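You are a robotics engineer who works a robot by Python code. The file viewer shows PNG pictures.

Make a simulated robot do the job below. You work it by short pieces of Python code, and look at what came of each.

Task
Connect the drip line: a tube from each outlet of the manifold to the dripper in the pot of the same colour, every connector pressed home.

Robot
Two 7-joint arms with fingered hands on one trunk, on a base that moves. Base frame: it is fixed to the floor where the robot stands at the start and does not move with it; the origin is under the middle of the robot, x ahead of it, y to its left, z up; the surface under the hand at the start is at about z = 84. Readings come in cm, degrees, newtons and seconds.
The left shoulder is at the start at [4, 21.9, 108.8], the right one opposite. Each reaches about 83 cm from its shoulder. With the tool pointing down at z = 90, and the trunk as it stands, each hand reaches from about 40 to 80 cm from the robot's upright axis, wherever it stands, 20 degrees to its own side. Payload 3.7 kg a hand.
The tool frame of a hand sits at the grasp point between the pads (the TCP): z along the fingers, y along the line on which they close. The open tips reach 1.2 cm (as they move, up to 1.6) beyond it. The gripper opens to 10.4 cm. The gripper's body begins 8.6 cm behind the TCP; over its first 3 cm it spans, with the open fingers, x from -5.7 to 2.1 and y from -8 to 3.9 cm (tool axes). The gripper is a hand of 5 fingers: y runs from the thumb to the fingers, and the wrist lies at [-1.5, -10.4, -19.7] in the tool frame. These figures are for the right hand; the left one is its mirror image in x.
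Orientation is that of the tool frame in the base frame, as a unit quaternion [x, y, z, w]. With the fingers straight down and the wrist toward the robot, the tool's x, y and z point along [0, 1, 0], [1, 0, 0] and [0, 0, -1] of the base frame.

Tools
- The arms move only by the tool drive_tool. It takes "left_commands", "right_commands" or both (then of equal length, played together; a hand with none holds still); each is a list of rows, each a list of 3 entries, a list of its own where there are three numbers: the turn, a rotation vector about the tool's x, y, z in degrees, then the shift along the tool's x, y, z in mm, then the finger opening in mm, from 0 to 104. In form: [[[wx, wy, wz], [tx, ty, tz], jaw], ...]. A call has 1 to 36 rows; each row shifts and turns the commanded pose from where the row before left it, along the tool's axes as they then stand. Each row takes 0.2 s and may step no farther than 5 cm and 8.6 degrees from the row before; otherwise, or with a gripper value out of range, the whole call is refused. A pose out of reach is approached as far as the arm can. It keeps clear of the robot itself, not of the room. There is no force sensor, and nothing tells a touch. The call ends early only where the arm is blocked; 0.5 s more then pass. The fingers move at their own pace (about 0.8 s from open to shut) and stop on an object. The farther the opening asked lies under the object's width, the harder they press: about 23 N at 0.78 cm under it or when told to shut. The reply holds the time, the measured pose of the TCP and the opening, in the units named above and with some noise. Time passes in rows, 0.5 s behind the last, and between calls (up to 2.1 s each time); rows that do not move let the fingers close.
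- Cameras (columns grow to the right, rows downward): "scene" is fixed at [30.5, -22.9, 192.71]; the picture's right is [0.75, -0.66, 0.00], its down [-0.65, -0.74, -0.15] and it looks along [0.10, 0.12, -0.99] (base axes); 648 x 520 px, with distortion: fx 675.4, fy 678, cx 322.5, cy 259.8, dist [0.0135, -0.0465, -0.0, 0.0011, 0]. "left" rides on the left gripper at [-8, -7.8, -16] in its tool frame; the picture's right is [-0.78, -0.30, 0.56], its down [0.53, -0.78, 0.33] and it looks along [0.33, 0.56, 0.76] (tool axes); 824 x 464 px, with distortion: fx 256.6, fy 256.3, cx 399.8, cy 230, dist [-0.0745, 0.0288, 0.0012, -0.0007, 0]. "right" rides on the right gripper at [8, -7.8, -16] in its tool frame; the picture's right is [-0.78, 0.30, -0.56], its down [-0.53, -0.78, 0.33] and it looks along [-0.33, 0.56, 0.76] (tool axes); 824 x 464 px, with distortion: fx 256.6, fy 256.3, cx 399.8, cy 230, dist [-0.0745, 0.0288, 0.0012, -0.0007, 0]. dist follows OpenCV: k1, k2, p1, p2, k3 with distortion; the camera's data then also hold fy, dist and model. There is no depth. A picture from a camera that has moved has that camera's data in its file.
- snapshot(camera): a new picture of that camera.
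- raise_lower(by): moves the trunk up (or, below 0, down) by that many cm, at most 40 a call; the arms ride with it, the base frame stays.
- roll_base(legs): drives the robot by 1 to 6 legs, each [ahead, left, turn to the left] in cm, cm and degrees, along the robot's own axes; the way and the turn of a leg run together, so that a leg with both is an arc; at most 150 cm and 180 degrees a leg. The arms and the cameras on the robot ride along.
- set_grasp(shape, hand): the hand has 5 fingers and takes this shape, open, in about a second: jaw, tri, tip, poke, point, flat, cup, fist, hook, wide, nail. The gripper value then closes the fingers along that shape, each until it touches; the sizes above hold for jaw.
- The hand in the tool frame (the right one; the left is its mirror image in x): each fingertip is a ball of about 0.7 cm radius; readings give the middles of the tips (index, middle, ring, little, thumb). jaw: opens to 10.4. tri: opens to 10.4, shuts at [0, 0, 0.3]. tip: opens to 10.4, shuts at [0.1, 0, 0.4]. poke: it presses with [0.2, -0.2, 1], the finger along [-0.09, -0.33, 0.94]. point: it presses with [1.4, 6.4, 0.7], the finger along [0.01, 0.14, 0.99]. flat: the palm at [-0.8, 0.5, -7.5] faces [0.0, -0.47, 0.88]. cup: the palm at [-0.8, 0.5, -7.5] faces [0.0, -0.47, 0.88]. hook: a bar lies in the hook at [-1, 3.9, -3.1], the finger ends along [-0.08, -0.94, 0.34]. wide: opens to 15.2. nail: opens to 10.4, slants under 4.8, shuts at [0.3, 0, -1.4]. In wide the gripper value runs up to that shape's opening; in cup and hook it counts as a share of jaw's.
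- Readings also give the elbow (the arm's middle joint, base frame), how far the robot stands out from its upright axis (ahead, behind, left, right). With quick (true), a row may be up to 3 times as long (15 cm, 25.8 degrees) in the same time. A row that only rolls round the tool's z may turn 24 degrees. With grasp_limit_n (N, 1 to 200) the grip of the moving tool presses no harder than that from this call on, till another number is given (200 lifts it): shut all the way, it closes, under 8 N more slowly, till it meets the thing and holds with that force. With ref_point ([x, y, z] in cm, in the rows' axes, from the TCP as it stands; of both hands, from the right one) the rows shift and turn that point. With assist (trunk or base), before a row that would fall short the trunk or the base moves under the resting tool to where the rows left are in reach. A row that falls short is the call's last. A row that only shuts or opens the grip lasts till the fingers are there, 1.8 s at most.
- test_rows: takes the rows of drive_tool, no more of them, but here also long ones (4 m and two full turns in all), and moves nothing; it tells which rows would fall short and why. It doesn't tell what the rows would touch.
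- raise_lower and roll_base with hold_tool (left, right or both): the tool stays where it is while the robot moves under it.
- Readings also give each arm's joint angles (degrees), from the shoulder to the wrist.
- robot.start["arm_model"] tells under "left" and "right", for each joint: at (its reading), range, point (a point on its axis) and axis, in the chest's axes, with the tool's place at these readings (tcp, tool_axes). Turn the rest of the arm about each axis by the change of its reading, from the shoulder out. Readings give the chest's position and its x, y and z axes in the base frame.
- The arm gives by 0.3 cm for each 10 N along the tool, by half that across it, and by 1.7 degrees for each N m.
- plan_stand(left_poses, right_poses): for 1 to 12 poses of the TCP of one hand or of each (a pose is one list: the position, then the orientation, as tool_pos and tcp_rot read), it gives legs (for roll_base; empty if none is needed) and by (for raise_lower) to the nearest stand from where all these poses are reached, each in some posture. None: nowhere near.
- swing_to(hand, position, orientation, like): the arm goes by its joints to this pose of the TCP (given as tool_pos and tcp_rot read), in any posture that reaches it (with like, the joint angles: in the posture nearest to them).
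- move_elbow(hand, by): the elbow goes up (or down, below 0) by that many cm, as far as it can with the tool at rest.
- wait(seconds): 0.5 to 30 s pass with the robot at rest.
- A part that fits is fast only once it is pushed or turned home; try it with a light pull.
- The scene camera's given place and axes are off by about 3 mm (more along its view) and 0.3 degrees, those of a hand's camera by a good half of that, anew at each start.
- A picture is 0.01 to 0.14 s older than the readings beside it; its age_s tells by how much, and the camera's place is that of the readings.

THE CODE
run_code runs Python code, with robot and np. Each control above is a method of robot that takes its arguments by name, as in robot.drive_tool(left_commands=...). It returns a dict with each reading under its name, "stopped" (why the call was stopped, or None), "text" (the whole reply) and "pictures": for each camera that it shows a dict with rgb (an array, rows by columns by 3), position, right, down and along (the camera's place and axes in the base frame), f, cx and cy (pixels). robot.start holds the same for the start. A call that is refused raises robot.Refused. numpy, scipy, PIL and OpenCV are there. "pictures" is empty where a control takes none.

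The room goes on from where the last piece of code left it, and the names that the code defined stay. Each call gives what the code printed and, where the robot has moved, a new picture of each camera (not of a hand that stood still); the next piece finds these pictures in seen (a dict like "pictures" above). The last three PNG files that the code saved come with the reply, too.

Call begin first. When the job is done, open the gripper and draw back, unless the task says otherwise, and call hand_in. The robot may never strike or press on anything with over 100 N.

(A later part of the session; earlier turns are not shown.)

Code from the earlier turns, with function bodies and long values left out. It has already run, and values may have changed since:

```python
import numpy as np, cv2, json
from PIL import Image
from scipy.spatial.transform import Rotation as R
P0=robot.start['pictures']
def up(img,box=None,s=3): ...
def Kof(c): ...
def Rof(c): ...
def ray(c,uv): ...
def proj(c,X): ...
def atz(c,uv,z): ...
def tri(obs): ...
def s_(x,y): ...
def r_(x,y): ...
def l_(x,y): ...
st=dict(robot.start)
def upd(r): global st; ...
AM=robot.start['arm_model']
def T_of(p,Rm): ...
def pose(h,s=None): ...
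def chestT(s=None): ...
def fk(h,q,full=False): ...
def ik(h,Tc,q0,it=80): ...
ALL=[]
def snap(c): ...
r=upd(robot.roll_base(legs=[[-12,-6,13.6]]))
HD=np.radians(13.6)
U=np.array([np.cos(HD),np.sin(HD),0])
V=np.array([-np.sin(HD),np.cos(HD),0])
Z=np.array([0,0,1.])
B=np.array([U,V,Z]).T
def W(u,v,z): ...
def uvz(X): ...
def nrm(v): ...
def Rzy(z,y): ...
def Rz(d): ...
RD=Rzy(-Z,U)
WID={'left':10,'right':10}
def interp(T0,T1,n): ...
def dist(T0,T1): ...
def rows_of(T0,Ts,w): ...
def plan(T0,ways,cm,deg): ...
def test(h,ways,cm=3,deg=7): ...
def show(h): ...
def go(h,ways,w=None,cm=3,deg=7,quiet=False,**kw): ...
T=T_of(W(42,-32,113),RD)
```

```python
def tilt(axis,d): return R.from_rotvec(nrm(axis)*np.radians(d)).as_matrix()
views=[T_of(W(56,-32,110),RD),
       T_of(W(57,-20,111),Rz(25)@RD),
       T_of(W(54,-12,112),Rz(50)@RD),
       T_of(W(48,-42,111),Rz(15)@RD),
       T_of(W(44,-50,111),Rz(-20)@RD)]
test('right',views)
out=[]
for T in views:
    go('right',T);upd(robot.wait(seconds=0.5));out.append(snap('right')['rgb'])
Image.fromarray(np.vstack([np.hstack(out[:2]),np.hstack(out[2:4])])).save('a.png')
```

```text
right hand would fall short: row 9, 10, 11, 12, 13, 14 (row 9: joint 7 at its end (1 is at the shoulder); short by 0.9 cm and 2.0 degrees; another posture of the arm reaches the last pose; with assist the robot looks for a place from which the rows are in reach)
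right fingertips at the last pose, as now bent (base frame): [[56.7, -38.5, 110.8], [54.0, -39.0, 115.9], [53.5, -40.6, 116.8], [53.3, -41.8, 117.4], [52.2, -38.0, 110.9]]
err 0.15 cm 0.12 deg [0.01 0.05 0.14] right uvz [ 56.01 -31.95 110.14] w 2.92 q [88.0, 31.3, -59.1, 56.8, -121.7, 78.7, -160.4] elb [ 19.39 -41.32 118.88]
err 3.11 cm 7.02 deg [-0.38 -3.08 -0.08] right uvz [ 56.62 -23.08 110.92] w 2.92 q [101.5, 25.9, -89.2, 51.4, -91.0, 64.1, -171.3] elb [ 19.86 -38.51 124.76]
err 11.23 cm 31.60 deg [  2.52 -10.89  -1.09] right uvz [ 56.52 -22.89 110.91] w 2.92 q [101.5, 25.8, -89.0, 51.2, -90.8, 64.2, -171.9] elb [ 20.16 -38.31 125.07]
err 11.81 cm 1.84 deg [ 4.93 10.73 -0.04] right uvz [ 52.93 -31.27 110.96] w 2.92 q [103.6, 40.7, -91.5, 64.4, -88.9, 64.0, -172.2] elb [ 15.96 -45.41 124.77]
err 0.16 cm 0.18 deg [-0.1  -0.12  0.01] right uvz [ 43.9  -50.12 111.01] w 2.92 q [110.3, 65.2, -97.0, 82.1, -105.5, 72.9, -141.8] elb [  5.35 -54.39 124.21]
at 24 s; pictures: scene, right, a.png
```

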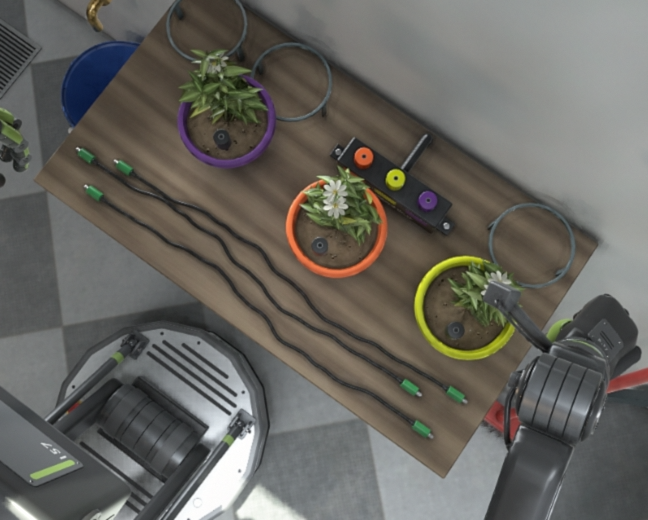

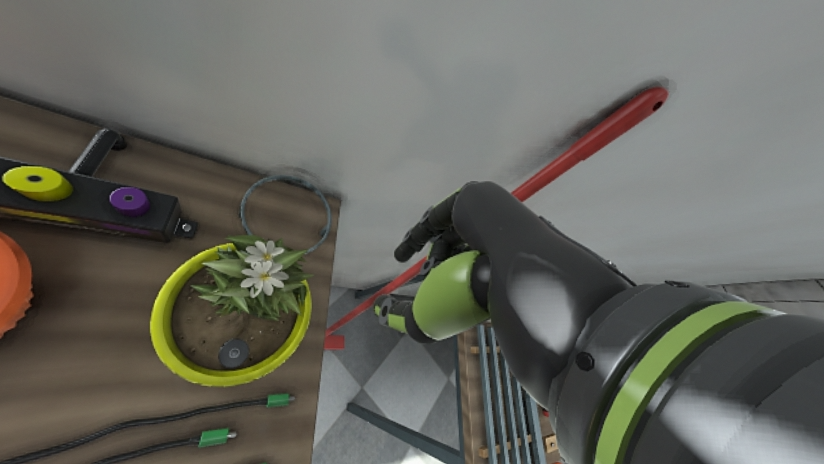

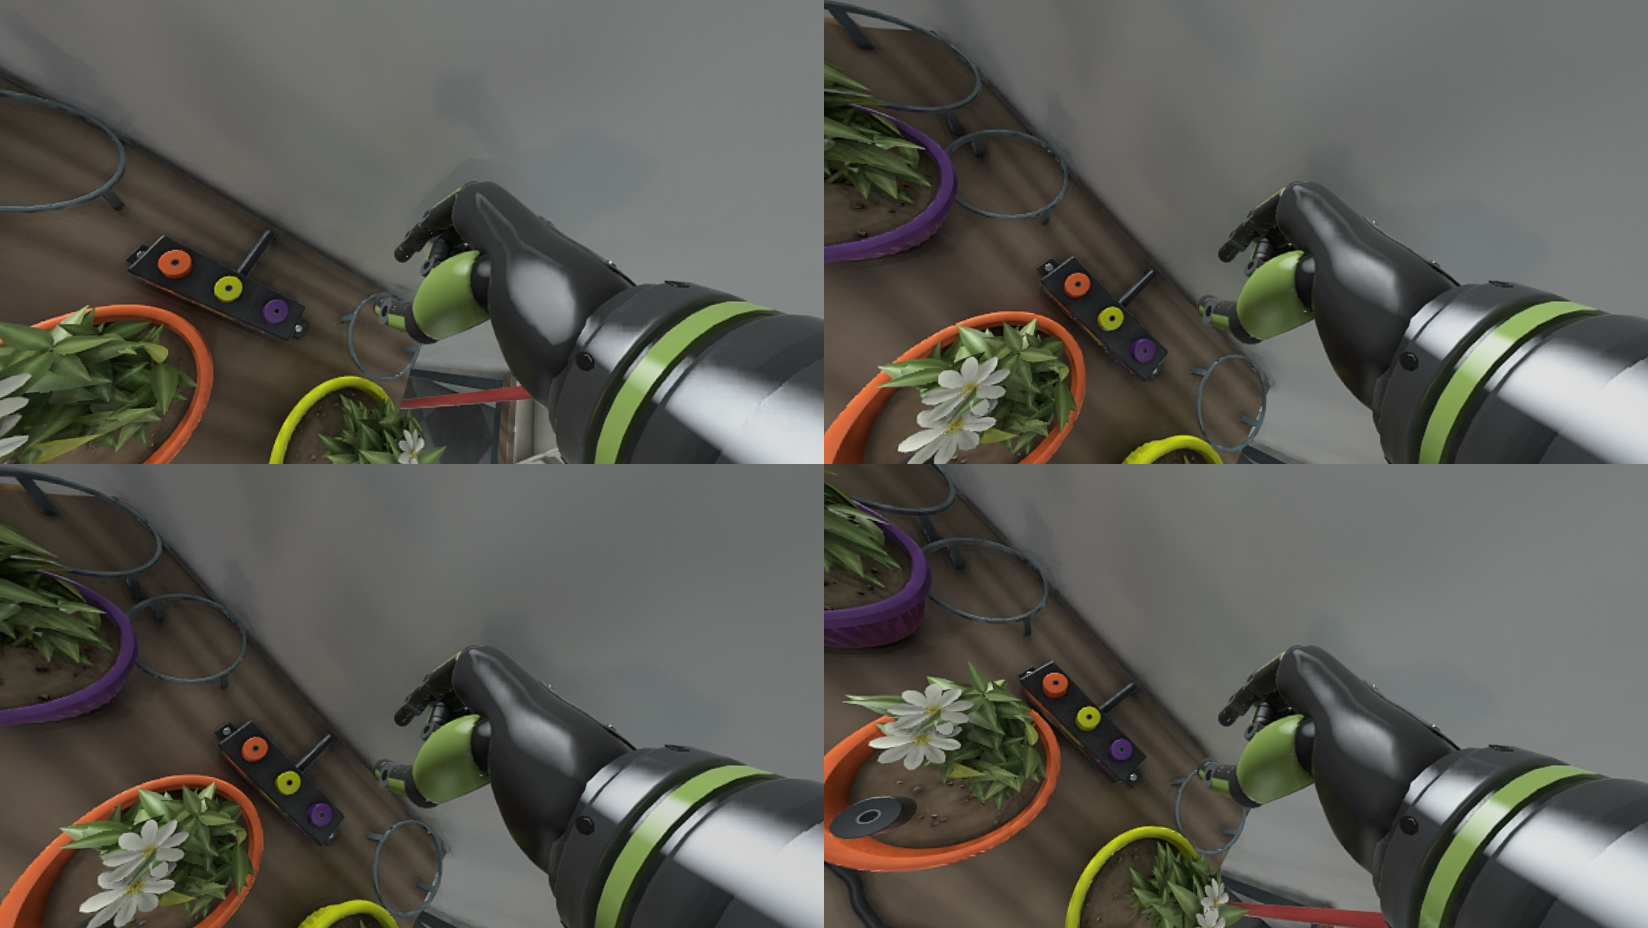

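```python
class Short(Exception): pass
def go(h,ways,w=None,cm=3,deg=7,quiet=False,check=True,**kw):
    if isinstance(ways,np.ndarray): ways=[ways]
    if w is not None: WID[h]=w
    T0=pose(h);rows=rows_of(T0,plan(T0,ways,cm,deg),WID[h])
    for i in range(0,len(rows),36):
        if check:
            t=robot.test_rows(**{h+'_commands':rows[i:i+36]})['text']
            if 'every row is in reach' not in t: raise Short(t)
        r=upd(robot.drive_tool(**{h+'_commands':rows[i:i+36]},**kw))
        if r['stopped']: raise Short(r['text'])
    d,a=dist(pose(h),ways[-1])
    if not quiet or d>0.6:
        print('err %.2f cm %.2f deg'%(d,a),uvz(pose(h)[:3,3]-ways[-1][:3,3]),end=' ');show(h)
    return r
go('right',T_of(W(34,-46,108),Rz(-20)@RD));upd(robot.wait(seconds=0.5));snap('right')
upd(robot.set_grasp(shape='tip',hand='left'));WID['left']=30
views=[T_of(W(34,12,116),RD),T_of(W(46,8,112),RD),
       T_of(W(56,-6,111),RD),
       T_of(W(50,-14,112),Rz(-20)@RD),
       T_of(W(48,14,112),Rz(25)@RD),T_of(W(36,22,106),Rz(20)@RD)]
out=[]
for T in views:
    try:
        go('left',T);upd(robot.wait(seconds=0.5));out.append(snap('left')['rgb'])
    except Short as e: print(e)
while len(out)<6: out.append(out[0]*0)
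Image.fromarray(np.vstack([np.hstack(out[:2]),np.hstack(out[2:4]),np.hstack(out[4:6])])).save('a.png')
```

```text
err 0.18 cm 0.27 deg [ 0.15 -0.   -0.1 ] right uvz [ 34.15 -46.   107.9 ] w 2.92 q [109.9, 80.0, -96.0, 111.7, -111.1, 78.2, -127.3] elb [ -1.97 -57.16 121.6 ]
err 0.27 cm 0.17 deg [-0.11  0.17  0.18] left uvz [ 33.89  12.17 116.18] w 2.71 q [111.1, 47.8, -81.8, 114.4, 78.9, -91.0, 65.7] elb [ 12.22  39.72 127.68]
err 0.31 cm 0.12 deg [-0.2  -0.14 -0.19] left uvz [ 45.8    7.86 111.81] w 2.79 q [103.7, 32.4, -86.9, 88.8, 70.4, -80.2, 57.5] elb [ 18.3   32.44 126.04]
err 0.07 cm 0.05 deg [ 0.03 -0.06  0.03] left uvz [ 56.03  -6.06 111.03] w 2.79 q [100.6, -4.9, -85.0, 34.7, 68.6, -72.6, 41.8] elb [ 22.25  12.93 125.29]
err 0.11 cm 0.35 deg [ 0.01  0.03 -0.11] left uvz [ 50.01 -13.97 111.89] w 2.79 q [101.9, -3.8, -83.5, 48.9, 74.8, -71.1, 35.2] elb [ 21.87  13.66 125.54]
err 0.32 cm 0.26 deg [ 0.03 -0.09  0.31] left uvz [ 48.03  13.91 112.31] w 2.79 q [106.2, 31.8, -90.6, 82.5, 66.5, -89.6, 73.6] elb [ 18.39  32.64 126.46]
err 0.27 cm 0.17 deg [ 0.08  0.05 -0.26] left uvz [ 36.08  22.05 105.74] w 2.79 q [101.4, 59.9, -91.0, 118.1, 62.8, -86.9, 77.9] elb [  8.27  43.81 122.67]
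at 42 s; pictures: scene, right, left, a.png
```

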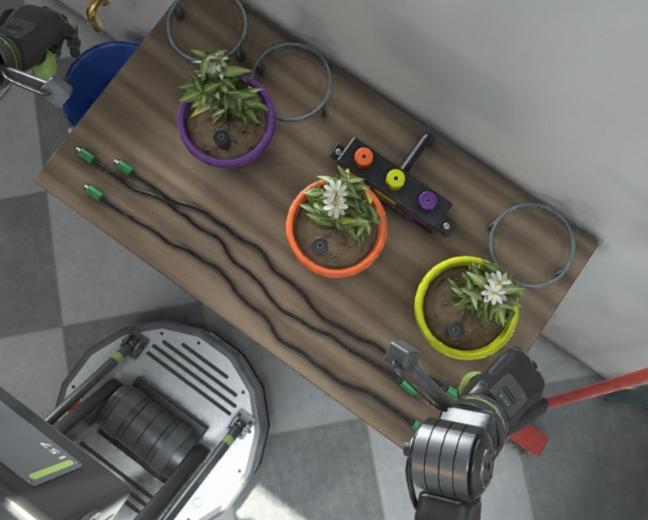

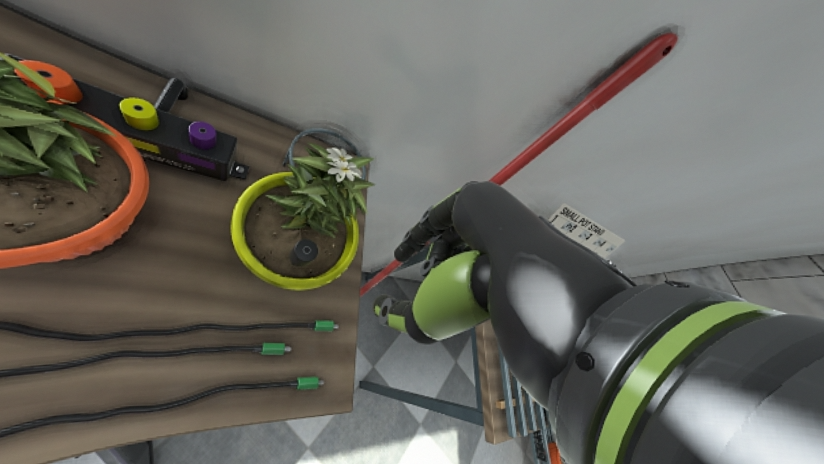

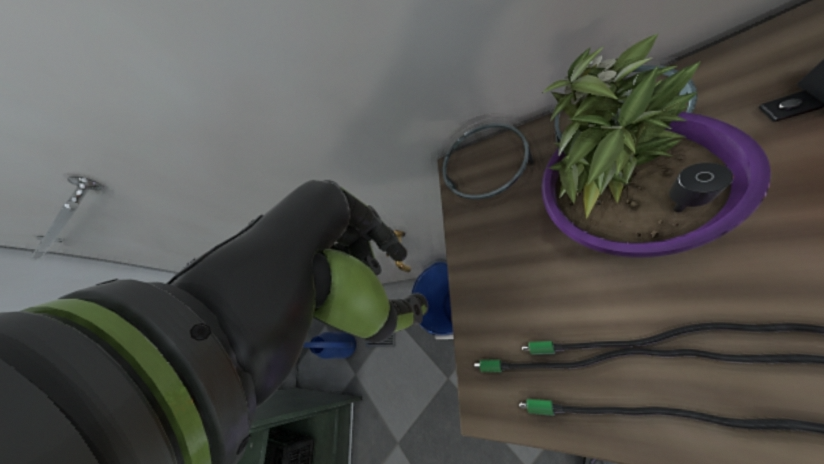

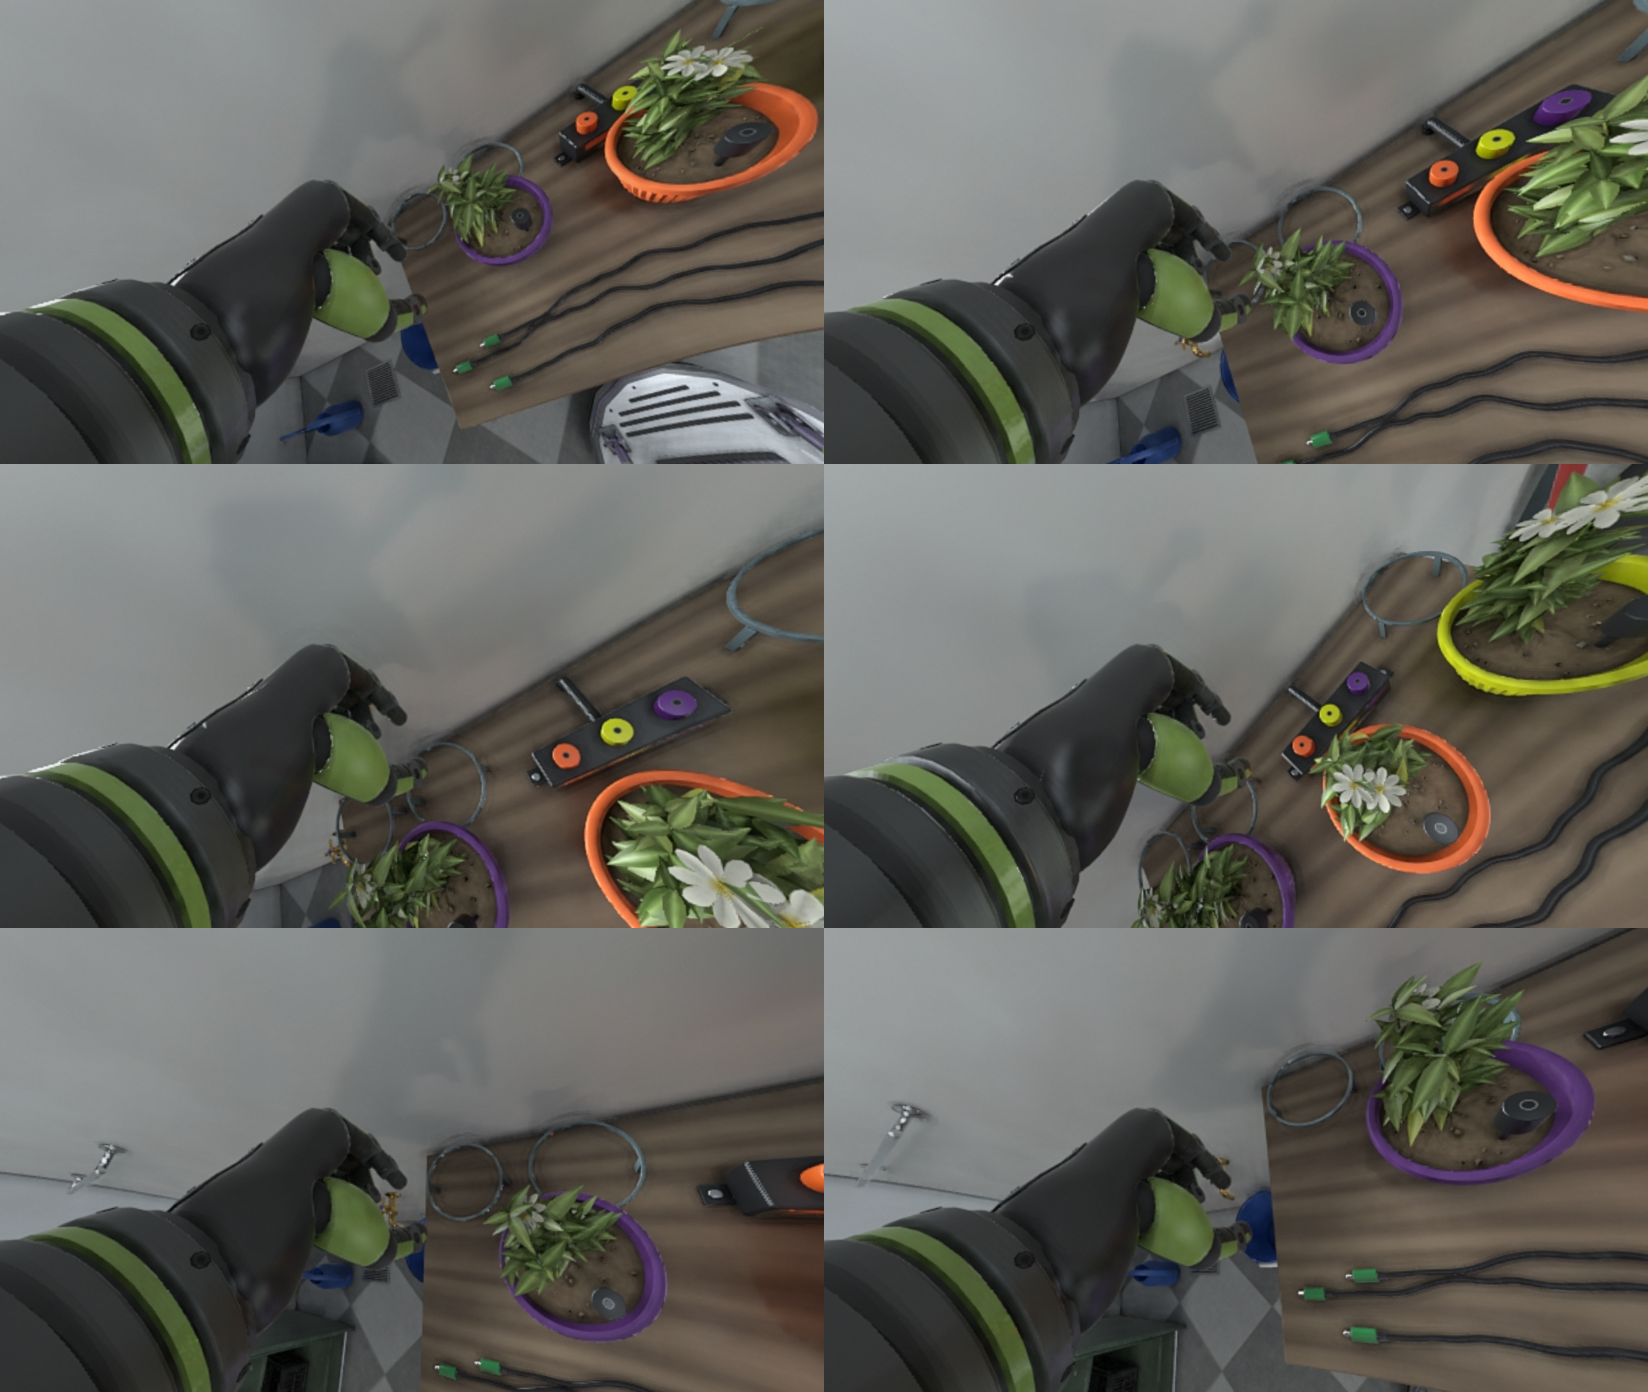

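```python
ps=[];cs=[]
for i in range(10):
    r=robot.snapshot(camera='right');ps.append(r['right_tool_pos']+r['right_tcp_rot']+r['right_joint angles']+r['chest position']);cs.append(np.r_[r['pictures']['right']['position'],r['pictures']['right']['along']])
np.set_printoptions(precision=3)
print(np.std(ps,0),np.std(cs,0)); print(np.array(ps)[:,:3],np.array(cs)[:,:3], r['clock'])
SK={'mO':np.array([56.7,-2.8,89.]),'mY':np.array([58.5,-8.2,89.]),'mP':np.array([60.1,-14.2,89.]),'dO':np.array([40.8,-9.8,97.5]),'dP':np.array([41.0,12.,97.5]),'dY':np.array([47.4,-31.9,97.5])}
def rect(c,X,half=2.0,n=100,ex=None,ey=None):
    ex=-V if ex is None else ex; ey=-U if ey is None else ey
    g=(np.arange(n)-(n-1)/2)*2*half/n
    gx,gy=np.meshgrid(g,g);Pp=X+gx[...,None]*ex+gy[...,None]*ey
    uv=proj(c,Pp.reshape(-1,3)).reshape(n,n,2).astype(np.float32)
    return cv2.remap(c['rgb'],uv[...,0],uv[...,1],cv2.INTER_CUBIC)
def inview(c,X,m=8):
    Y=Rof(c)@(X-c['position'])
    if Y[2]<1 or np.hypot(Y[0],Y[1])/Y[2]>2.2: return False
    u,v=proj(c,X);h,w=c['rgb'].shape[:2];return m<u<w-m and m<v<h-m
rows=[]
for k,X in SK.items():
    row=[]
    for i,c in enumerate(ALL):
        im=rect(c,X,2,90) if inview(c,X) else np.zeros((90,90,3),np.uint8)
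        im=im.copy();cv2.putText(im,str(i),(1,12),0,0.45,(255,255,255));row.append(im)
    rows.append(np.hstack(row))
Image.fromarray(np.vstack(rows)).save('a.png');print([c['name'] for c in ALL])
```

```text
Traceback (most recent call last):
  File "code8", line 4, in <module>
    r=robot.snapshot(camera='right');ps.append(r['right_tool_pos']+r['right_tcp_rot']+r['right_joint angles']+r['chest position']);cs.append(np.r_[r['pictures']['right']['position'],r['pictures']['right']['along']])
                                               ~^^^^^^^^^^^^^^^^^^
KeyError: 'right_tool_pos'
at 42 s; pictures: none, as the robot has not moved
```

```python
print(r.keys(), r['text'])
ps=[];cs=[]
for i in range(10):
    r=robot.wait(seconds=0.5);ps.append(r['right_tool_pos']+r['right_tcp_rot']+r['right_joint angles']+r['chest position'])
    r=robot.snapshot(camera='right');cs.append(np.r_[r['pictures']['right']['position'],r['pictures']['right']['along']])
np.set_printoptions(precision=3)
print(np.std(ps,0),np.std(cs,0)); print(np.c_[np.array(ps)[:,:3],np.array(cs)])
SK={'mO':np.array([56.7,-2.8,89.]),'mY':np.array([58.5,-8.2,89.]),'mP':np.array([60.1,-14.2,89.]),'dO':np.array([40.8,-9.8,97.5]),'dP':np.array([41.0,12.,97.5]),'dY':np.array([47.4,-31.9,97.5])}
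def rect(c,X,half=2.0,n=100,ex=None,ey=None):
    ex=-V if ex is None else ex; ey=-U if ey is None else ey
    g=(np.arange(n)-(n-1)/2)*2*half/n
    gx,gy=np.meshgrid(g,g);Pp=X+gx[...,None]*ex+gy[...,None]*ey
    uv=proj(c,Pp.reshape(-1,3)).reshape(n,n,2).astype(np.float32)
    return cv2.remap(c['rgb'],uv[...,0],uv[...,1],cv2.INTER_CUBIC)
def inview(c,X,m=8):
    Y=Rof(c)@(X-c['position'])
    if Y[2]<1 or np.hypot(Y[0],Y[1])/Y[2]>2.2: return False
    u,v=proj(c,X);h,w=c['rgb'].shape[:2];return m<u<w-m and m<v<h-m
rows=[]
for k,X in SK.items():
    row=[]
    for i,c in enumerate(ALL):
        im=rect(c,X,2,90) if inview(c,X) else np.zeros((90,90,3),np.uint8)
        im=im.copy();cv2.putText(im,str(i),(1,12),0,0.45,(255,255,255));row.append(im)
    rows.append(np.hstack(row))
Image.fromarray(np.vstack(rows)).save('a.png');print([c['name'] for c in ALL])
```

```text
dict_keys(['stopped', 'text', 'taken', 'pictures']) taken
[0.003 0.005 0.005 0.    0.    0.    0.    0.    0.    0.    0.    0.    0.    0.    0.003 0.003 0.   ] [0.    0.    0.004 0.    0.    0.   ]
[[ 43.98  -36.68  107.88   37.06  -27.71  123.91    0.516  -0.395  -0.76 ]
 [ 43.99  -36.68  107.88   37.06  -27.71  123.91    0.516  -0.395  -0.76 ]
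 [ 43.99  -36.68  107.87   37.06  -27.71  123.9     0.516  -0.395  -0.76 ]
 [ 43.99  -36.69  107.87   37.06  -27.71  123.9     0.516  -0.395  -0.76 ]
 [ 43.99  -36.69  107.87   37.06  -27.71  123.9     0.516  -0.395  -0.76 ]
 [ 43.99  -36.69  107.87   37.06  -27.71  123.9     0.516  -0.395  -0.76 ]
 [ 43.99  -36.69  107.87   37.06  -27.71  123.9     0.516  -0.395  -0.76 ]
 [ 43.99  -36.68  107.88   37.06  -27.71  123.9     0.516  -0.395  -0.76 ]
 [ 43.99  -36.69  107.88   37.06  -27.71  123.9     0.516  -0.395  -0.76 ]
 [ 43.99  -36.69  107.87   37.06  -27.71  123.9     0.516  -0.395  -0.76 ]]
['right', 'right', 'left', 'left', 'scene', 'scene', 'right', 'right', 'right', 'right', 'right', 'right', 'right', 'left', 'left', 'left', 'left', 'left', 'left']
at 47 s; pictures: scene, a.png
```

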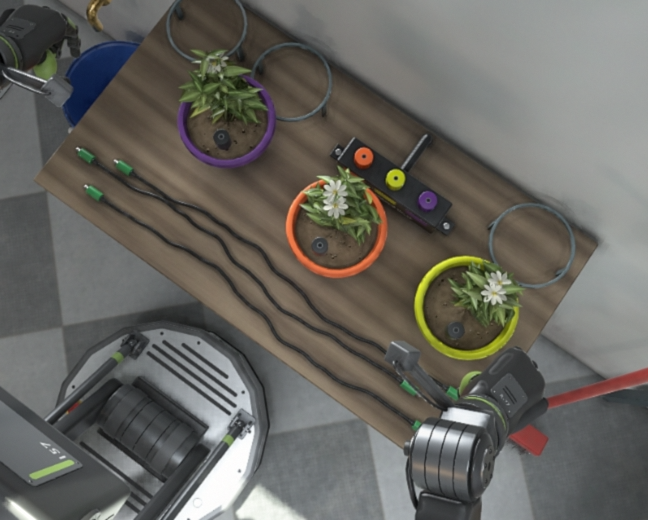

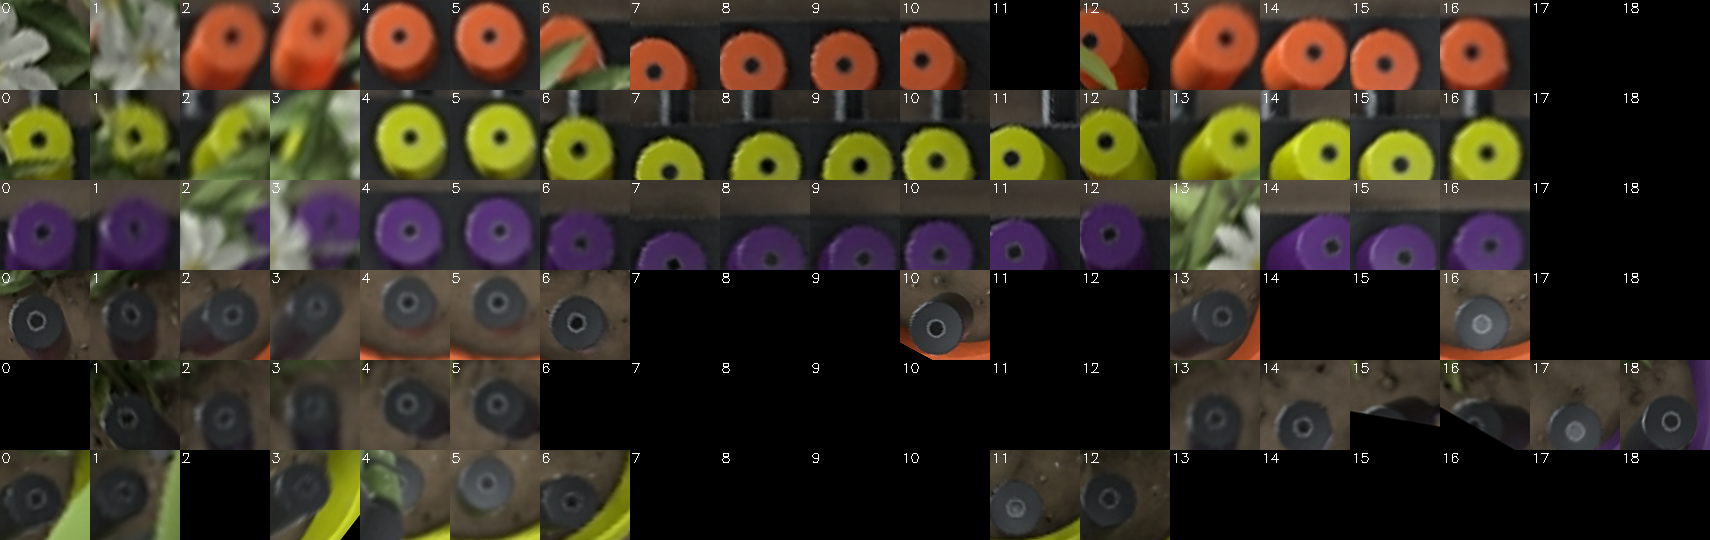

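```python
from scipy.ndimage import map_coordinates
from scipy.optimize import minimize, least_squares
def symc(c,X,init,rad=0.8):
    n=180;half=2.0
    im=rect(c,X,half,n).astype(float);g=im.sum(2)
    rr=np.linspace(0.08,rad,12)*n/(2*half);aa=np.linspace(0,2*np.pi,32,endpoint=False)
    def f(p):
        v=map_coordinates(g,[p[1]+rr[:,None]*np.sin(aa),p[0]+rr[:,None]*np.cos(aa)],order=1,mode='nearest')
        return v.var(1).mean()/(v.var()+1e-6)
    p0=np.array(init)*2.
    best=min([(f(p0+[a,b]),a,b) for a in range(-8,9,2) for b in range(-8,9,2)])
    p0=p0+best[1:]
    s=minimize(f,p0,method='Nelder-Mead',options={'initial_simplex':[p0,p0+[1,0],p0+[0,1]],'xatol':0.05})
    off=(s.x-(n-1)/2)*2*half/n
    return proj(c,X-V*off[0]-U*off[1]),s.fun
man={'mO':{2:(231,37),4:(399,36),5:(489,36),7:(654,71),8:(751,65),9:(844,65),10:(921,61),12:(1090,41),13:(1225,38),14:(1313,52),15:(1384,64),16:(1471,52)},
'mY':{0:(38,139),4:(410,137),5:(499,137),6:(578,149),8:(767,166),9:(859,165),10:(936,161),11:(1011,158),12:(1105,141),13:(1239,138),14:(1328,153),15:(1401,164),16:(1487,153)},
'mP':{0:(42,232),4:(409,231),5:(499,231),6:(580,243),8:(771,259),9:(863,258),10:(939,255),11:(1014,251),12:(1108,234),14:(1331,246),15:(1404,257),16:(1490,246)},
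'dO':{0:(36,320),1:(130,315),2:(232,315),4:(407,302),5:(497,302),6:(576,322),10:(936,328),13:(1221,316),16:(1481,323)},
'dP':{1:(127,418),2:(224,418),4:(407,404),5:(497,404),13:(1215,419),14:(1302,426),17:(1575,431),18:(1670,421)},
'dY':{0:(36,498),5:(486,483),6:(572,502),11:(1015,508),12:(1109,497)}}
OBS=[]
for k,d in man.items():
    for i,p in d.items():
        uv,q=symc(ALL[i],SK[k],(p[0]%90,p[1]%90),0.55);OBS.append((k,i,uv,q))
print([(k,i,round(q,2)) for k,i,uv,q in OBS if q>0.3])
def corr(c,d):
    c=dict(c);M=Rof(c);c['position']=np.array(c['position'])+M.T@d[:3]
    M2=R.from_rotvec(np.radians(d[3:6])).as_matrix()@M;c['right'],c['down'],c['along']=M2;return c
def ba(OBS,SK,sp=0.08,sr=0.1):
    ks=list(SK);ims=sorted({i for _,i,_,_ in OBS if ALL[i]['name']!='scene'})
    def unpack(x):
        cal={'left':x[:6],'right':x[6:12],'scene':x[12:18]};Pp=dict(zip(ks,x[18:18+3*len(ks)].reshape(-1,3)));per=dict(zip(ims,x[18+3*len(ks):].reshape(-1,6)));return cal,Pp,per
    def res(x,raw=False):
        cal,Pp,per=unpack(x);cs={i:corr(ALL[i],cal[ALL[i]['name']]+per.get(i,0)) for i in {o[1] for o in OBS}}
        e=np.array([proj(cs[i],Pp[k])-uv for k,i,uv,q in OBS])
        if raw:return e
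        return np.r_[e.ravel()/0.25,x[:12]/np.tile([.2,.2,.2,.2,.2,.2],2),x[12:18]/[.3,.3,.6,.3,.3,.3],(x[18+3*len(ks):].reshape(-1,6)/([sp]*3+[sr]*3)).ravel()]
    x0=np.r_[np.zeros(18),np.array([SK[k] for k in ks]).ravel(),np.zeros(6*len(ims))]
    s=least_squares(res,x0,loss='soft_l1',f_scale=2)
    cov=np.linalg.inv(s.jac.T@s.jac);sd=np.sqrt(np.diag(cov))
    return (*unpack(s.x),res(s.x,True),sd)
CAL,SKf,per,e,sd=ba(OBS,SK)
print(CAL);print(sd[:36]);print('rms',e.std())
for k in SKf: print(k,SKf[k],uvz(SKf[k]))
for i in per: print(i,ALL[i]['name'],per[i])
```

```text
[('dY', 11, np.float64(0.42))]
{'left': array([ 0.033,  0.086, -0.028,  0.037, -0.187,  0.   ]), 'right': array([ 0.054,  0.005, -0.076, -0.023,  0.082, -0.028]), 'scene': array([-0.22 ,  0.217,  0.43 ,  0.184,  0.398,  0.192])}
[0.122 0.114 0.131 0.125 0.138 0.113 0.125 0.11  0.131 0.119 0.123 0.106 0.235 0.231 0.231 0.136 0.139 0.108 0.12  0.104 0.18  0.124 0.106 0.179 0.128 0.111
 0.18  0.097 0.092 0.166 0.101 0.094 0.177 0.115 0.118 0.183]
rms 0.05712042220719813
mO [55.264 -2.692 91.188] [ 53.082 -15.612  91.188]
mY [56.68  -8.526 91.19 ] [ 53.086 -21.614  91.19 ]
mP [ 58.094 -14.357  91.195] [ 53.089 -27.615  91.195]
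dO [40.243 -9.756 98.409] [ 36.82  -18.946  98.409]
dP [39.85  11.649 98.345] [41.472  1.952 98.345]
dY [ 46.655 -31.05   98.463] [ 38.045 -41.15   98.463]
0 right [ 0.041 -0.027  0.053 -0.005 -0.05  -0.038]
1 right [-0.01   0.037 -0.042  0.01   0.047  0.02 ]
2 left [-0.008  0.034  0.015  0.02  -0.001 -0.041]
6 right [ 0.04   0.054 -0.01   0.066 -0.021  0.056]
7 right [ 0.048 -0.072  0.053 -0.054 -0.072 -0.04 ]
8 right [-0.01   0.023  0.019  0.011  0.004  0.006]
9 right [-0.055 -0.009  0.013 -0.015  0.044 -0.02 ]
10 right [ 0.036  0.023 -0.065  0.006 -0.003  0.037]
11 right [-0.047 -0.037 -0.001 -0.018  0.016 -0.024]
12 right [-0.036  0.006 -0.035 -0.005  0.053 -0.002]
13 left [-0.017  0.004 -0.014 -0.023 -0.029  0.009]
14 left [-0.003 -0.027  0.019 -0.01   0.013  0.036]
15 left [ 0.035  0.016  0.002  0.014 -0.02  -0.009]
16 left [-0.003  0.028 -0.018  0.04   0.001 -0.011]
17 left [-0.017 -0.012  0.021 -0.014  0.02   0.   ]
18 left [ 0.018 -0.03  -0.03  -0.017 -0.025  0.015]
at 47 s; pictures: none, as the robot has not moved
```

```python
SK=SKf
def cc(i):
    c=ALL[i] if isinstance(i,(int,np.integer)) else i
    return corr(c,CAL[c['name']]+(per.get(i,0) if isinstance(i,(int,np.integer)) else 0))
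def greenmask(im):
    h=cv2.cvtColor(im,cv2.COLOR_RGB2HSV);return (h[...,0]>58)&(h[...,0]<85)&(h[...,1]>110)&(h[...,2]>35)
def blobs(im,amin=12):
    n,lab,stats,cen=cv2.connectedComponentsWithStats(greenmask(im).astype(np.uint8))
    return [(cen[j],stats[j,4]) for j in range(1,n) if stats[j,4]>=amin]
CN={'R1':[43.21,-39.92,84.6],'R2':[38.66,-34.4,84.6],'R3':[35.7,-40.24,84.6],'La':[26.96,23.07,84.6],'Lb':[22.38,29.13,84.6],'L3':[20.59,22.88,84.6]}
BL={i:blobs(ALL[i]['rgb']) for i in range(len(ALL))}
for k,X in CN.items():
    obs=[]
    for i in BL:
        c=cc(i)
        if not inview(c,np.array(X),25) or not BL[i]: continue
        p=proj(c,X);b=min(BL[i],key=lambda b:np.linalg.norm(b[0]-p))
        if np.linalg.norm(b[0]-p)<12: obs.append((c,b[0]))
    Xn,e=tri(obs);obs=[o for o,ee in zip(obs,e) if ee<0.35];Xn,e=tri(obs);CN[k]=Xn;print(k,uvz(Xn),np.round(e,2))
ims=[rect(cc(11),CN['R2'],3,500),rect(cc(12),CN['R2'],3,500),rect(cc(18),CN['L3'],3,500)]
Image.fromarray(np.hstack(ims)).save('a.png')
# ortho view of scene
def ortho(c,z,u0=15,u1=70,v0=-65,v1=35,s=14):
    gv,gu=np.meshgrid(np.arange(v1,v0,-1/s),np.arange(u1,u0,-1/s));Pp=gu[...,None]*U+gv[...,None]*V+z*Z
    uv=proj(c,Pp.reshape(-1,3)).reshape(*gu.shape,2).astype(np.float32);im=cv2.remap(c['rgb'],uv[...,0],uv[...,1],cv2.INTER_CUBIC)
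    for u in range(u0,u1,5):
        cv2.putText(im,str(u),(0,int((u1-u)*s)),0,0.45,(255,255,0))
        for v in range(v0,v1,5): cv2.circle(im,(int((v1-v)*s),int((u1-u)*s)),1,(0,255,255),-1)
    for v in range(v0,v1,5): cv2.putText(im,str(v),(int((v1-v)*s)-10,12),0,0.45,(255,255,0))
    return im
sc=snap('scene')
Image.fromarray(ortho(cc(sc),84.3)).save('b.png');Image.fromarray(ortho(cc(sc),95.5)).save('c.png')
```

```text
R1 [ 31.757 -48.268  85.012] [0.1  0.04 0.05 0.08 0.05 0.05]
R2 [ 28.568 -41.792  85.226] [0.09 0.07 0.03 0.03 0.02 0.09]
R3 [ 24.362 -46.893  84.986] [0.02 0.02 0.03 0.02 0.04]
La [30.538 16.192 85.04 ] [0.14 0.21 0.11 0.13 0.06 0.03 0.07 0.1 ]
Lb [28.41  22.385 85.475] [0.18 0.16 0.12 0.06 0.19]
L3 [24.315 17.494 85.225] [0.14 0.21 0.09 0.09 0.06 0.12]
at 47 s; pictures: a.png, b.png, c.png
```

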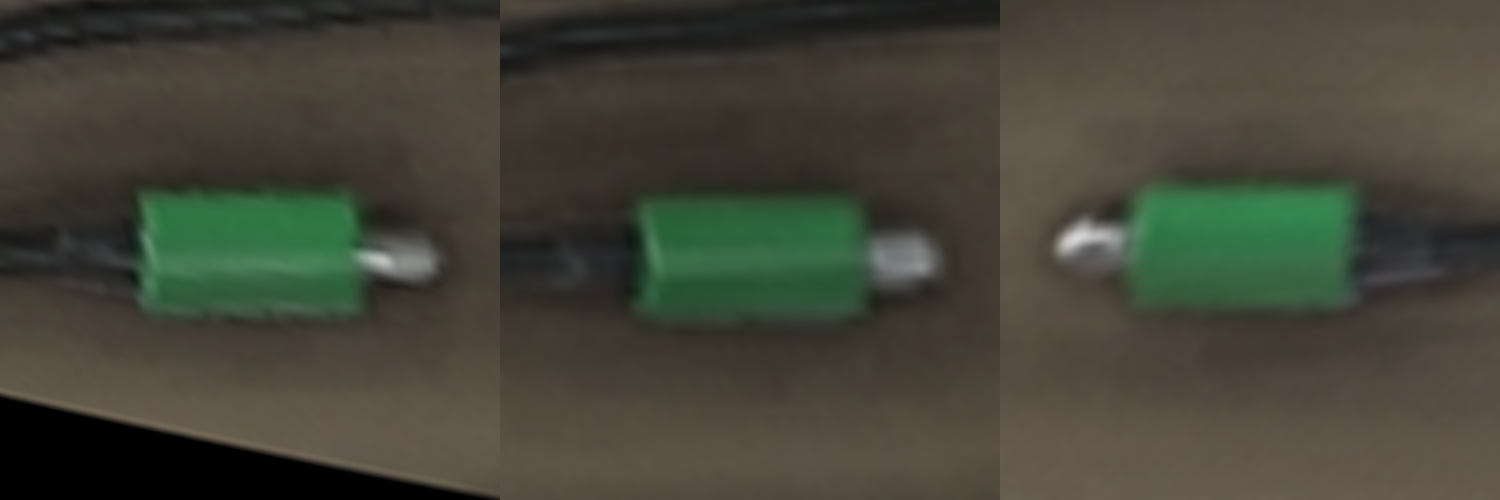

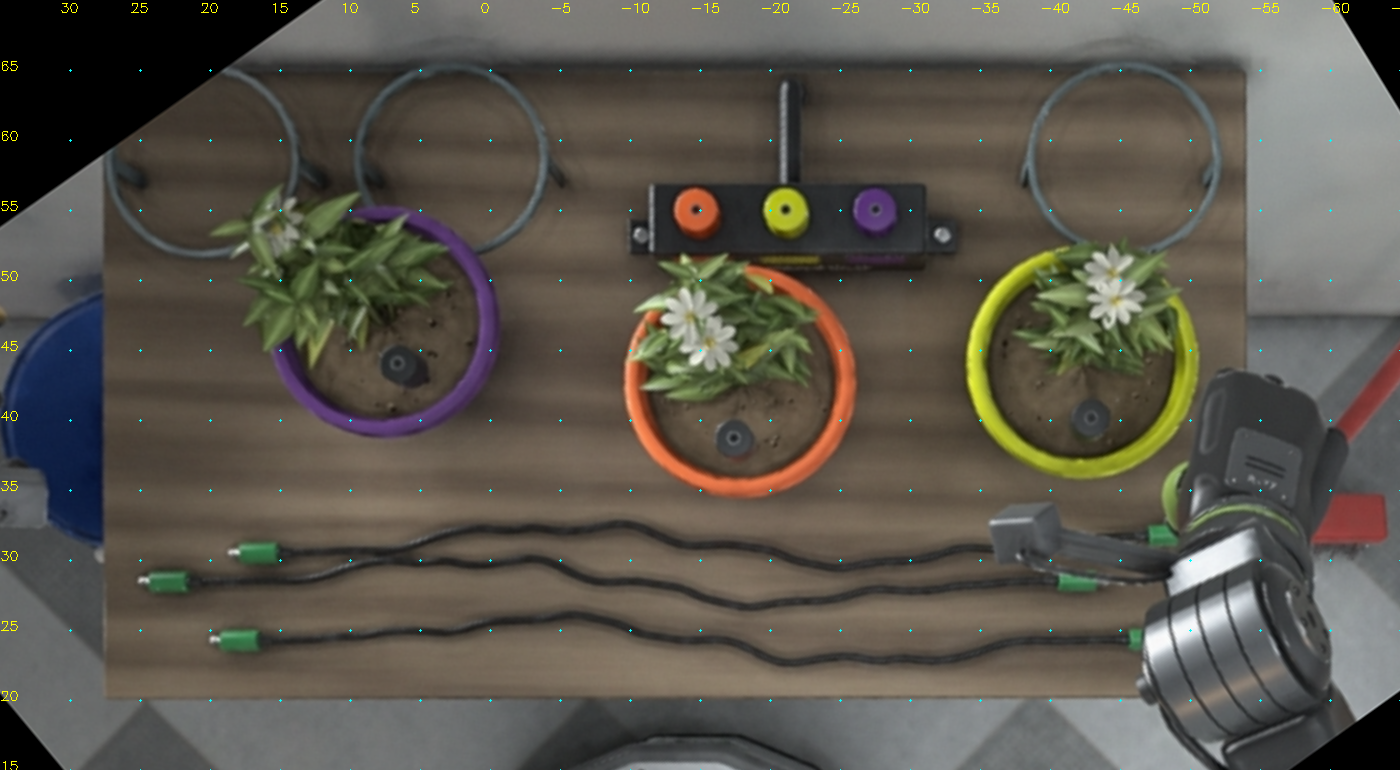

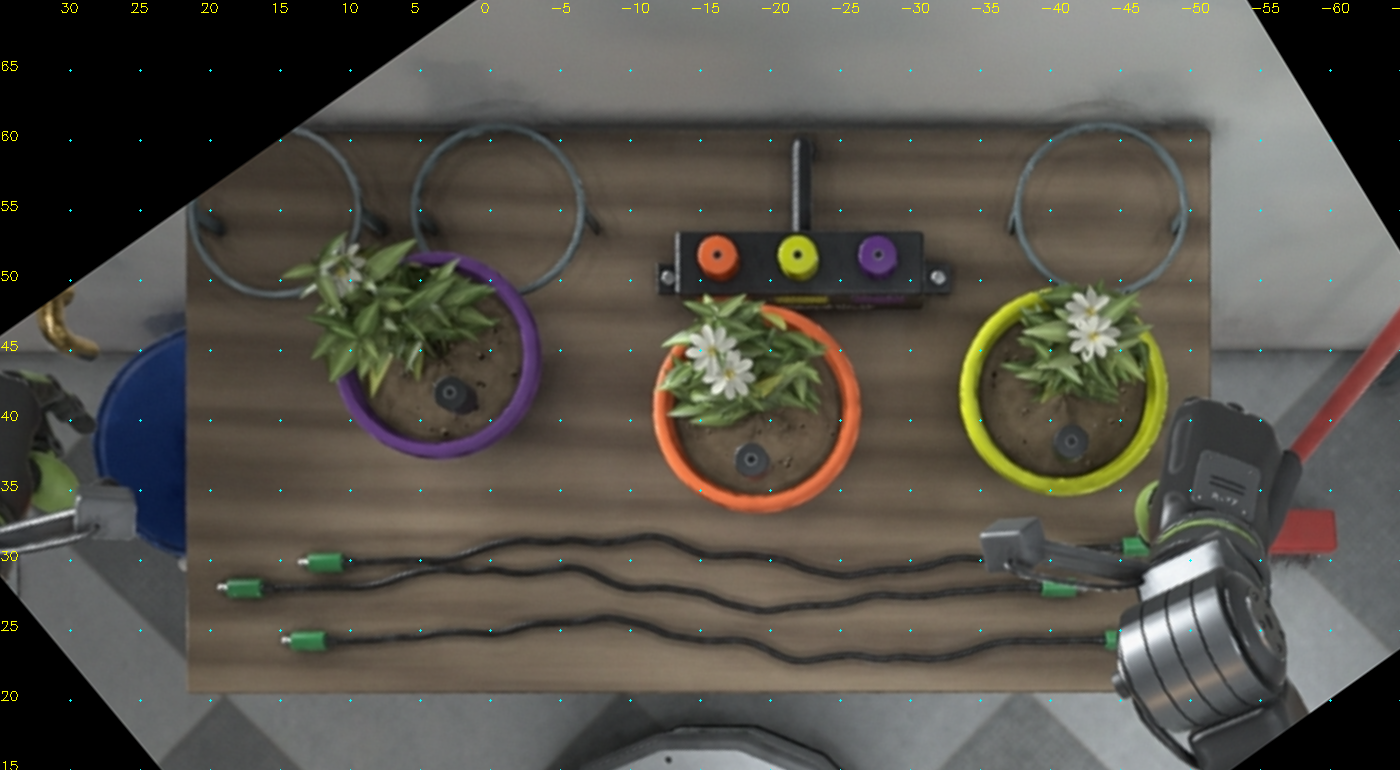

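```python
np.set_printoptions(precision=2)
SG={'right':1,'left':-1}
def Rpick(h,t,th=43):
    t=nrm(t);th=np.radians(th);d=-Z
    z=np.cos(th)*t+np.sin(th)*d; y=SG[h]*np.cross(t,d); return Rzy(z,y)
def Rins(h,psi,th=43):
    # psi=0: fingers on the wall side, hand comes from its own side; psi>0: wrist swings toward the wall
    th=np.radians(th);hh=SG[h]*V;z=np.cos(th)*(-Z)+np.sin(th)*hh
    return Rz(SG[h]*psi)@Rzy(z,U)
def chest_at(u,v,z,hd=0): return T_of(W(u,v,z),Rz(13.6+hd))
rng=np.random.default_rng(0)
def sols(h,T,C,n=30):
    rg=np.array(AM[h]['range']);out=[]
    for i in range(n):
        q0=np.r_[rng.uniform(30,130),rng.uniform(0,80),rng.uniform(-110,-10),rng.uniform(40,120),rng.uniform(-160,160),rng.uniform(-100,100),rng.uniform(-170,170)]
        q,ok=ik(h,np.linalg.inv(C)@T,q0)
        if ok:
            _,p,a=fk(h,q,True);e=uvz(C[:3,:3]@p[3]+C[:3,3]);out.append((q,e,min((q-rg[:,0]).min(),(rg[:,1]-q).min())))
    return out
def showsols(name,h,T,C):
    s=sols(h,T,C);print(name,h,len(s))
    for br in (1,-1):
        ss=sorted([x for x in s if np.sign(x[0][5])==br],key=lambda x:-x[2])[:2]
        for q,e,m in ss: print('   ',q.round(0),e.round(0),round(m))
C=chestT()
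showsols('pickR2','right',T_of(CN['R2'],Rpick('right',-V)),C)
showsols('pickLb','left',T_of(CN['Lb'],Rpick('left',V)),C)
for k,h,psis in [('dY','right',(-30,0)),('dO','right',(-30,0)),('mP','right',(-20,30)),('mY','left',(0,30)),('mO','left',(-10,30)),('dP','left',(-30,))]:
    for psi in psis: showsols(k+str(psi),h,T_of(SK[k]+1.5*Z,Rins(h,psi)),C)
```

```text
pickR2 right 22
    [ -1. -15.  14. 122. 143.  63. 141.] [ -7. -19.  88.] 8
    [  1. -21.  18. 122. 143.  59. 136.] [ -6. -16.  89.] 2
    [ -3.   6.  -0. 122. -33. -76. -18.] [ -9. -30.  88.] 22
    [ -3.   5.   1. 122. -33. -76. -20.] [ -9. -29.  88.] 22
pickLb left 24
    [  20.   31.  -49.  120.  157.  109. -158.] [ 2. 33. 93.] 6
    [ -2.  -3. -15. 120. 131.  82. 167.] [-8. 15. 88.] 5
    [  2.   9. -24. 120. -43. -93.  -3.] [-6. 22. 88.] 22
    [  5.  14. -28. 120. -40. -96.   1.] [-4. 24. 88.] 19
dY-30 right 25
    [  54.   88.  -64.  111. -114.   29.  -99.] [ -6. -58. 118.] 33
    [ -24.  107.    1.  111. -130.   12.  -70.] [ -3. -57. 127.] 33
    [  6.  56.  10. 111.  60. -61.  58.] [ -5. -53. 102.] 33
    [  3.  70.   2. 111.  64. -47.  67.] [ -6. -56. 108.] 33
dY0 right 25
    [-44. 113.  14.  87.  -0.  33. 147.] [  2. -55. 127.] 22
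    [  25.   66.  -13.   87.  -76.   60. -168.] [ -1. -55. 108.] 4
    [ 24.  63.  -9.  87. 100. -64.  13.] [ -1. -55. 107.] 51
    [ 23.  60.  -5.  87.  97. -67.  13.] [ -1. -54. 105.] 48
dO-30 right 18
    [  69.   60.  -79.  129. -151.   64.  -55.] [  8. -53. 113.] 13
    [  70.   60.  -80.  129. -151.   64.  -54.] [  8. -53. 113.] 13
    [ 47.  54. -53. 129.  28. -71. 112.] [  7. -51. 107.] 15
    [ 64.  59. -73. 129.  29. -66. 122.] [  8. -53. 112.] 15
dO0 right 22
    [  81.   65.  -91.  115. -110.   30. -107.] [  6. -55. 117.] 29
    [  51.   61.  -53.  115. -112.   45. -116.] [  5. -53. 109.] 29
    [ 35.  51. -31. 115.  65. -57.  57.] [  5. -51. 103.] 29
    [ 53.  62. -56. 115.  69. -43.  65.] [  5. -54. 110.] 29
mP-20 right 26
    [  58.   48.  -64.   78. -116.   33. -116.] [ 11. -49. 108.] 48
    [  56.   47.  -59.   78. -117.   35. -118.] [ 11. -48. 107.] 47
    [ 45.  39. -37.  78.  56. -46.  53.] [ 10. -46. 102.] 62
    [ 45.  39. -37.  78.  56. -46.  53.] [ 10. -46. 102.] 62
mP30 right 0
mY0 left 27
    [  75.   -4.  -89.   43. -112.   27. -111.] [ 22.  13. 111.] 19
    [  78.   -4.  -96.   43. -107.   24. -108.] [ 22.  13. 112.] 19
    [ 75.  -4. -87.  43.  67. -28.  69.] [ 22.  13. 111.] 19
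    [ 74.  -4. -85.  43.  65. -29.  68.] [ 22.  13. 110.] 19
mY30 left 0
mO-10 left 19
    [  76.    7.  -93.   61. -135.   33.  -78.] [ 22.  19. 112.] 29
    [  87.    5. -112.   61. -131.   25.  -62.] [ 23.  18. 116.] 28
    [  83.    6. -104.   61.   48.  -28.  111.] [ 23.  19. 115.] 29
    [  84.    6. -108.   61.   48.  -27.  114.] [ 23.  19. 115.] 29
mO30 left 0
dP-30 left 18
    [ 100.   39. -114.  117. -150.   59.  -31.] [ 17.  36. 123.] 14
    [ 108.   35. -123.  117. -150.   55.  -23.] [ 17.  34. 126.] 14
    [ 41.  27. -42. 117.  18. -82.  97.] [11. 31. 99.] 27
    [ 59.  38. -65. 117.  24. -75. 116.] [ 14.  36. 107.] 27
at 47 s; pictures: none, as the robot has not moved
```

```python
def T2(*o):
    X,e=tri([(cc(i),p) for i,p in o]);return uvz(X),np.round(e,2)
print('broom top',T2((11,(657,97)),(12,(668,42)),(0,(728,115)),(6,(735,259))))
print('broom foot',uvz(atz(cc(4),(500,417),5)))
print('flowerY',T2((11,(263,277)),(12,(343,170)),(4,(494,293))))
print('flowerO',T2((0,(216,120)),(6,(213,226)),(4,(335,205))))
print('sign',T2((12,(566,204)),(0,(604,240))))
print('corner',T2((12,(352,411)),(4,(444,477)),(0,(418,417))))
print('cornerL',T2((18,(461,434)),(4,(34,180)),(13,(465,428))))
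# pot rims: fit circle by colour masks
def cmask(im,col):
    h=cv2.cvtColor(im,cv2.COLOR_RGB2HSV).astype(int);H,Sa,Va=h[...,0],h[...,1],h[...,2]
    return {'O':(H<14)&(Sa>150)&(Va>120),'Y':(H>25)&(H<36)&(Sa>190)&(Va>110),'P':(H>128)&(H<150)&(Sa>110)&(Va>60)}[col]
ims=[]
for z in (94.5,95.5,96.5):
    ims.append(np.hstack([rect(cc(i),W(40.8,-19,z),9,300) for i in (4,0,6,16,13)]))
Image.fromarray(np.vstack(ims)).save('a.png')
Image.fromarray(np.hstack([up(ALL[12]['rgb'],(380,150,700,464),3),up(ALL[11]['rgb'],(380,150,700,464),3)])).save('b.png')
```

```text
broom top (array([ 64.48, -74.1 , 127.32]), array([0.09, 0.07, 0.03, 0.16]))
broom foot [ 39.56 -75.64   5.  ]
flowerY (array([ 43.69, -41.63, 105.55]), array([0.06, 0.01, 0.06]))
flowerO (array([ 41.42, -18.3 , 104.71]), array([0.04, 0.15, 0.11]))
sign (array([  64.26, -105.57,   99.99]), array([0.15, 0.15]))
corner (array([ 20.34, -53.91,  84.45]), array([0.06, 0.12, 0.1 ]))
cornerL (array([20.01, 27.79, 83.18]), array([0.33, 0.18, 0.47]))
at 47 s; pictures: a.png, b.png
```

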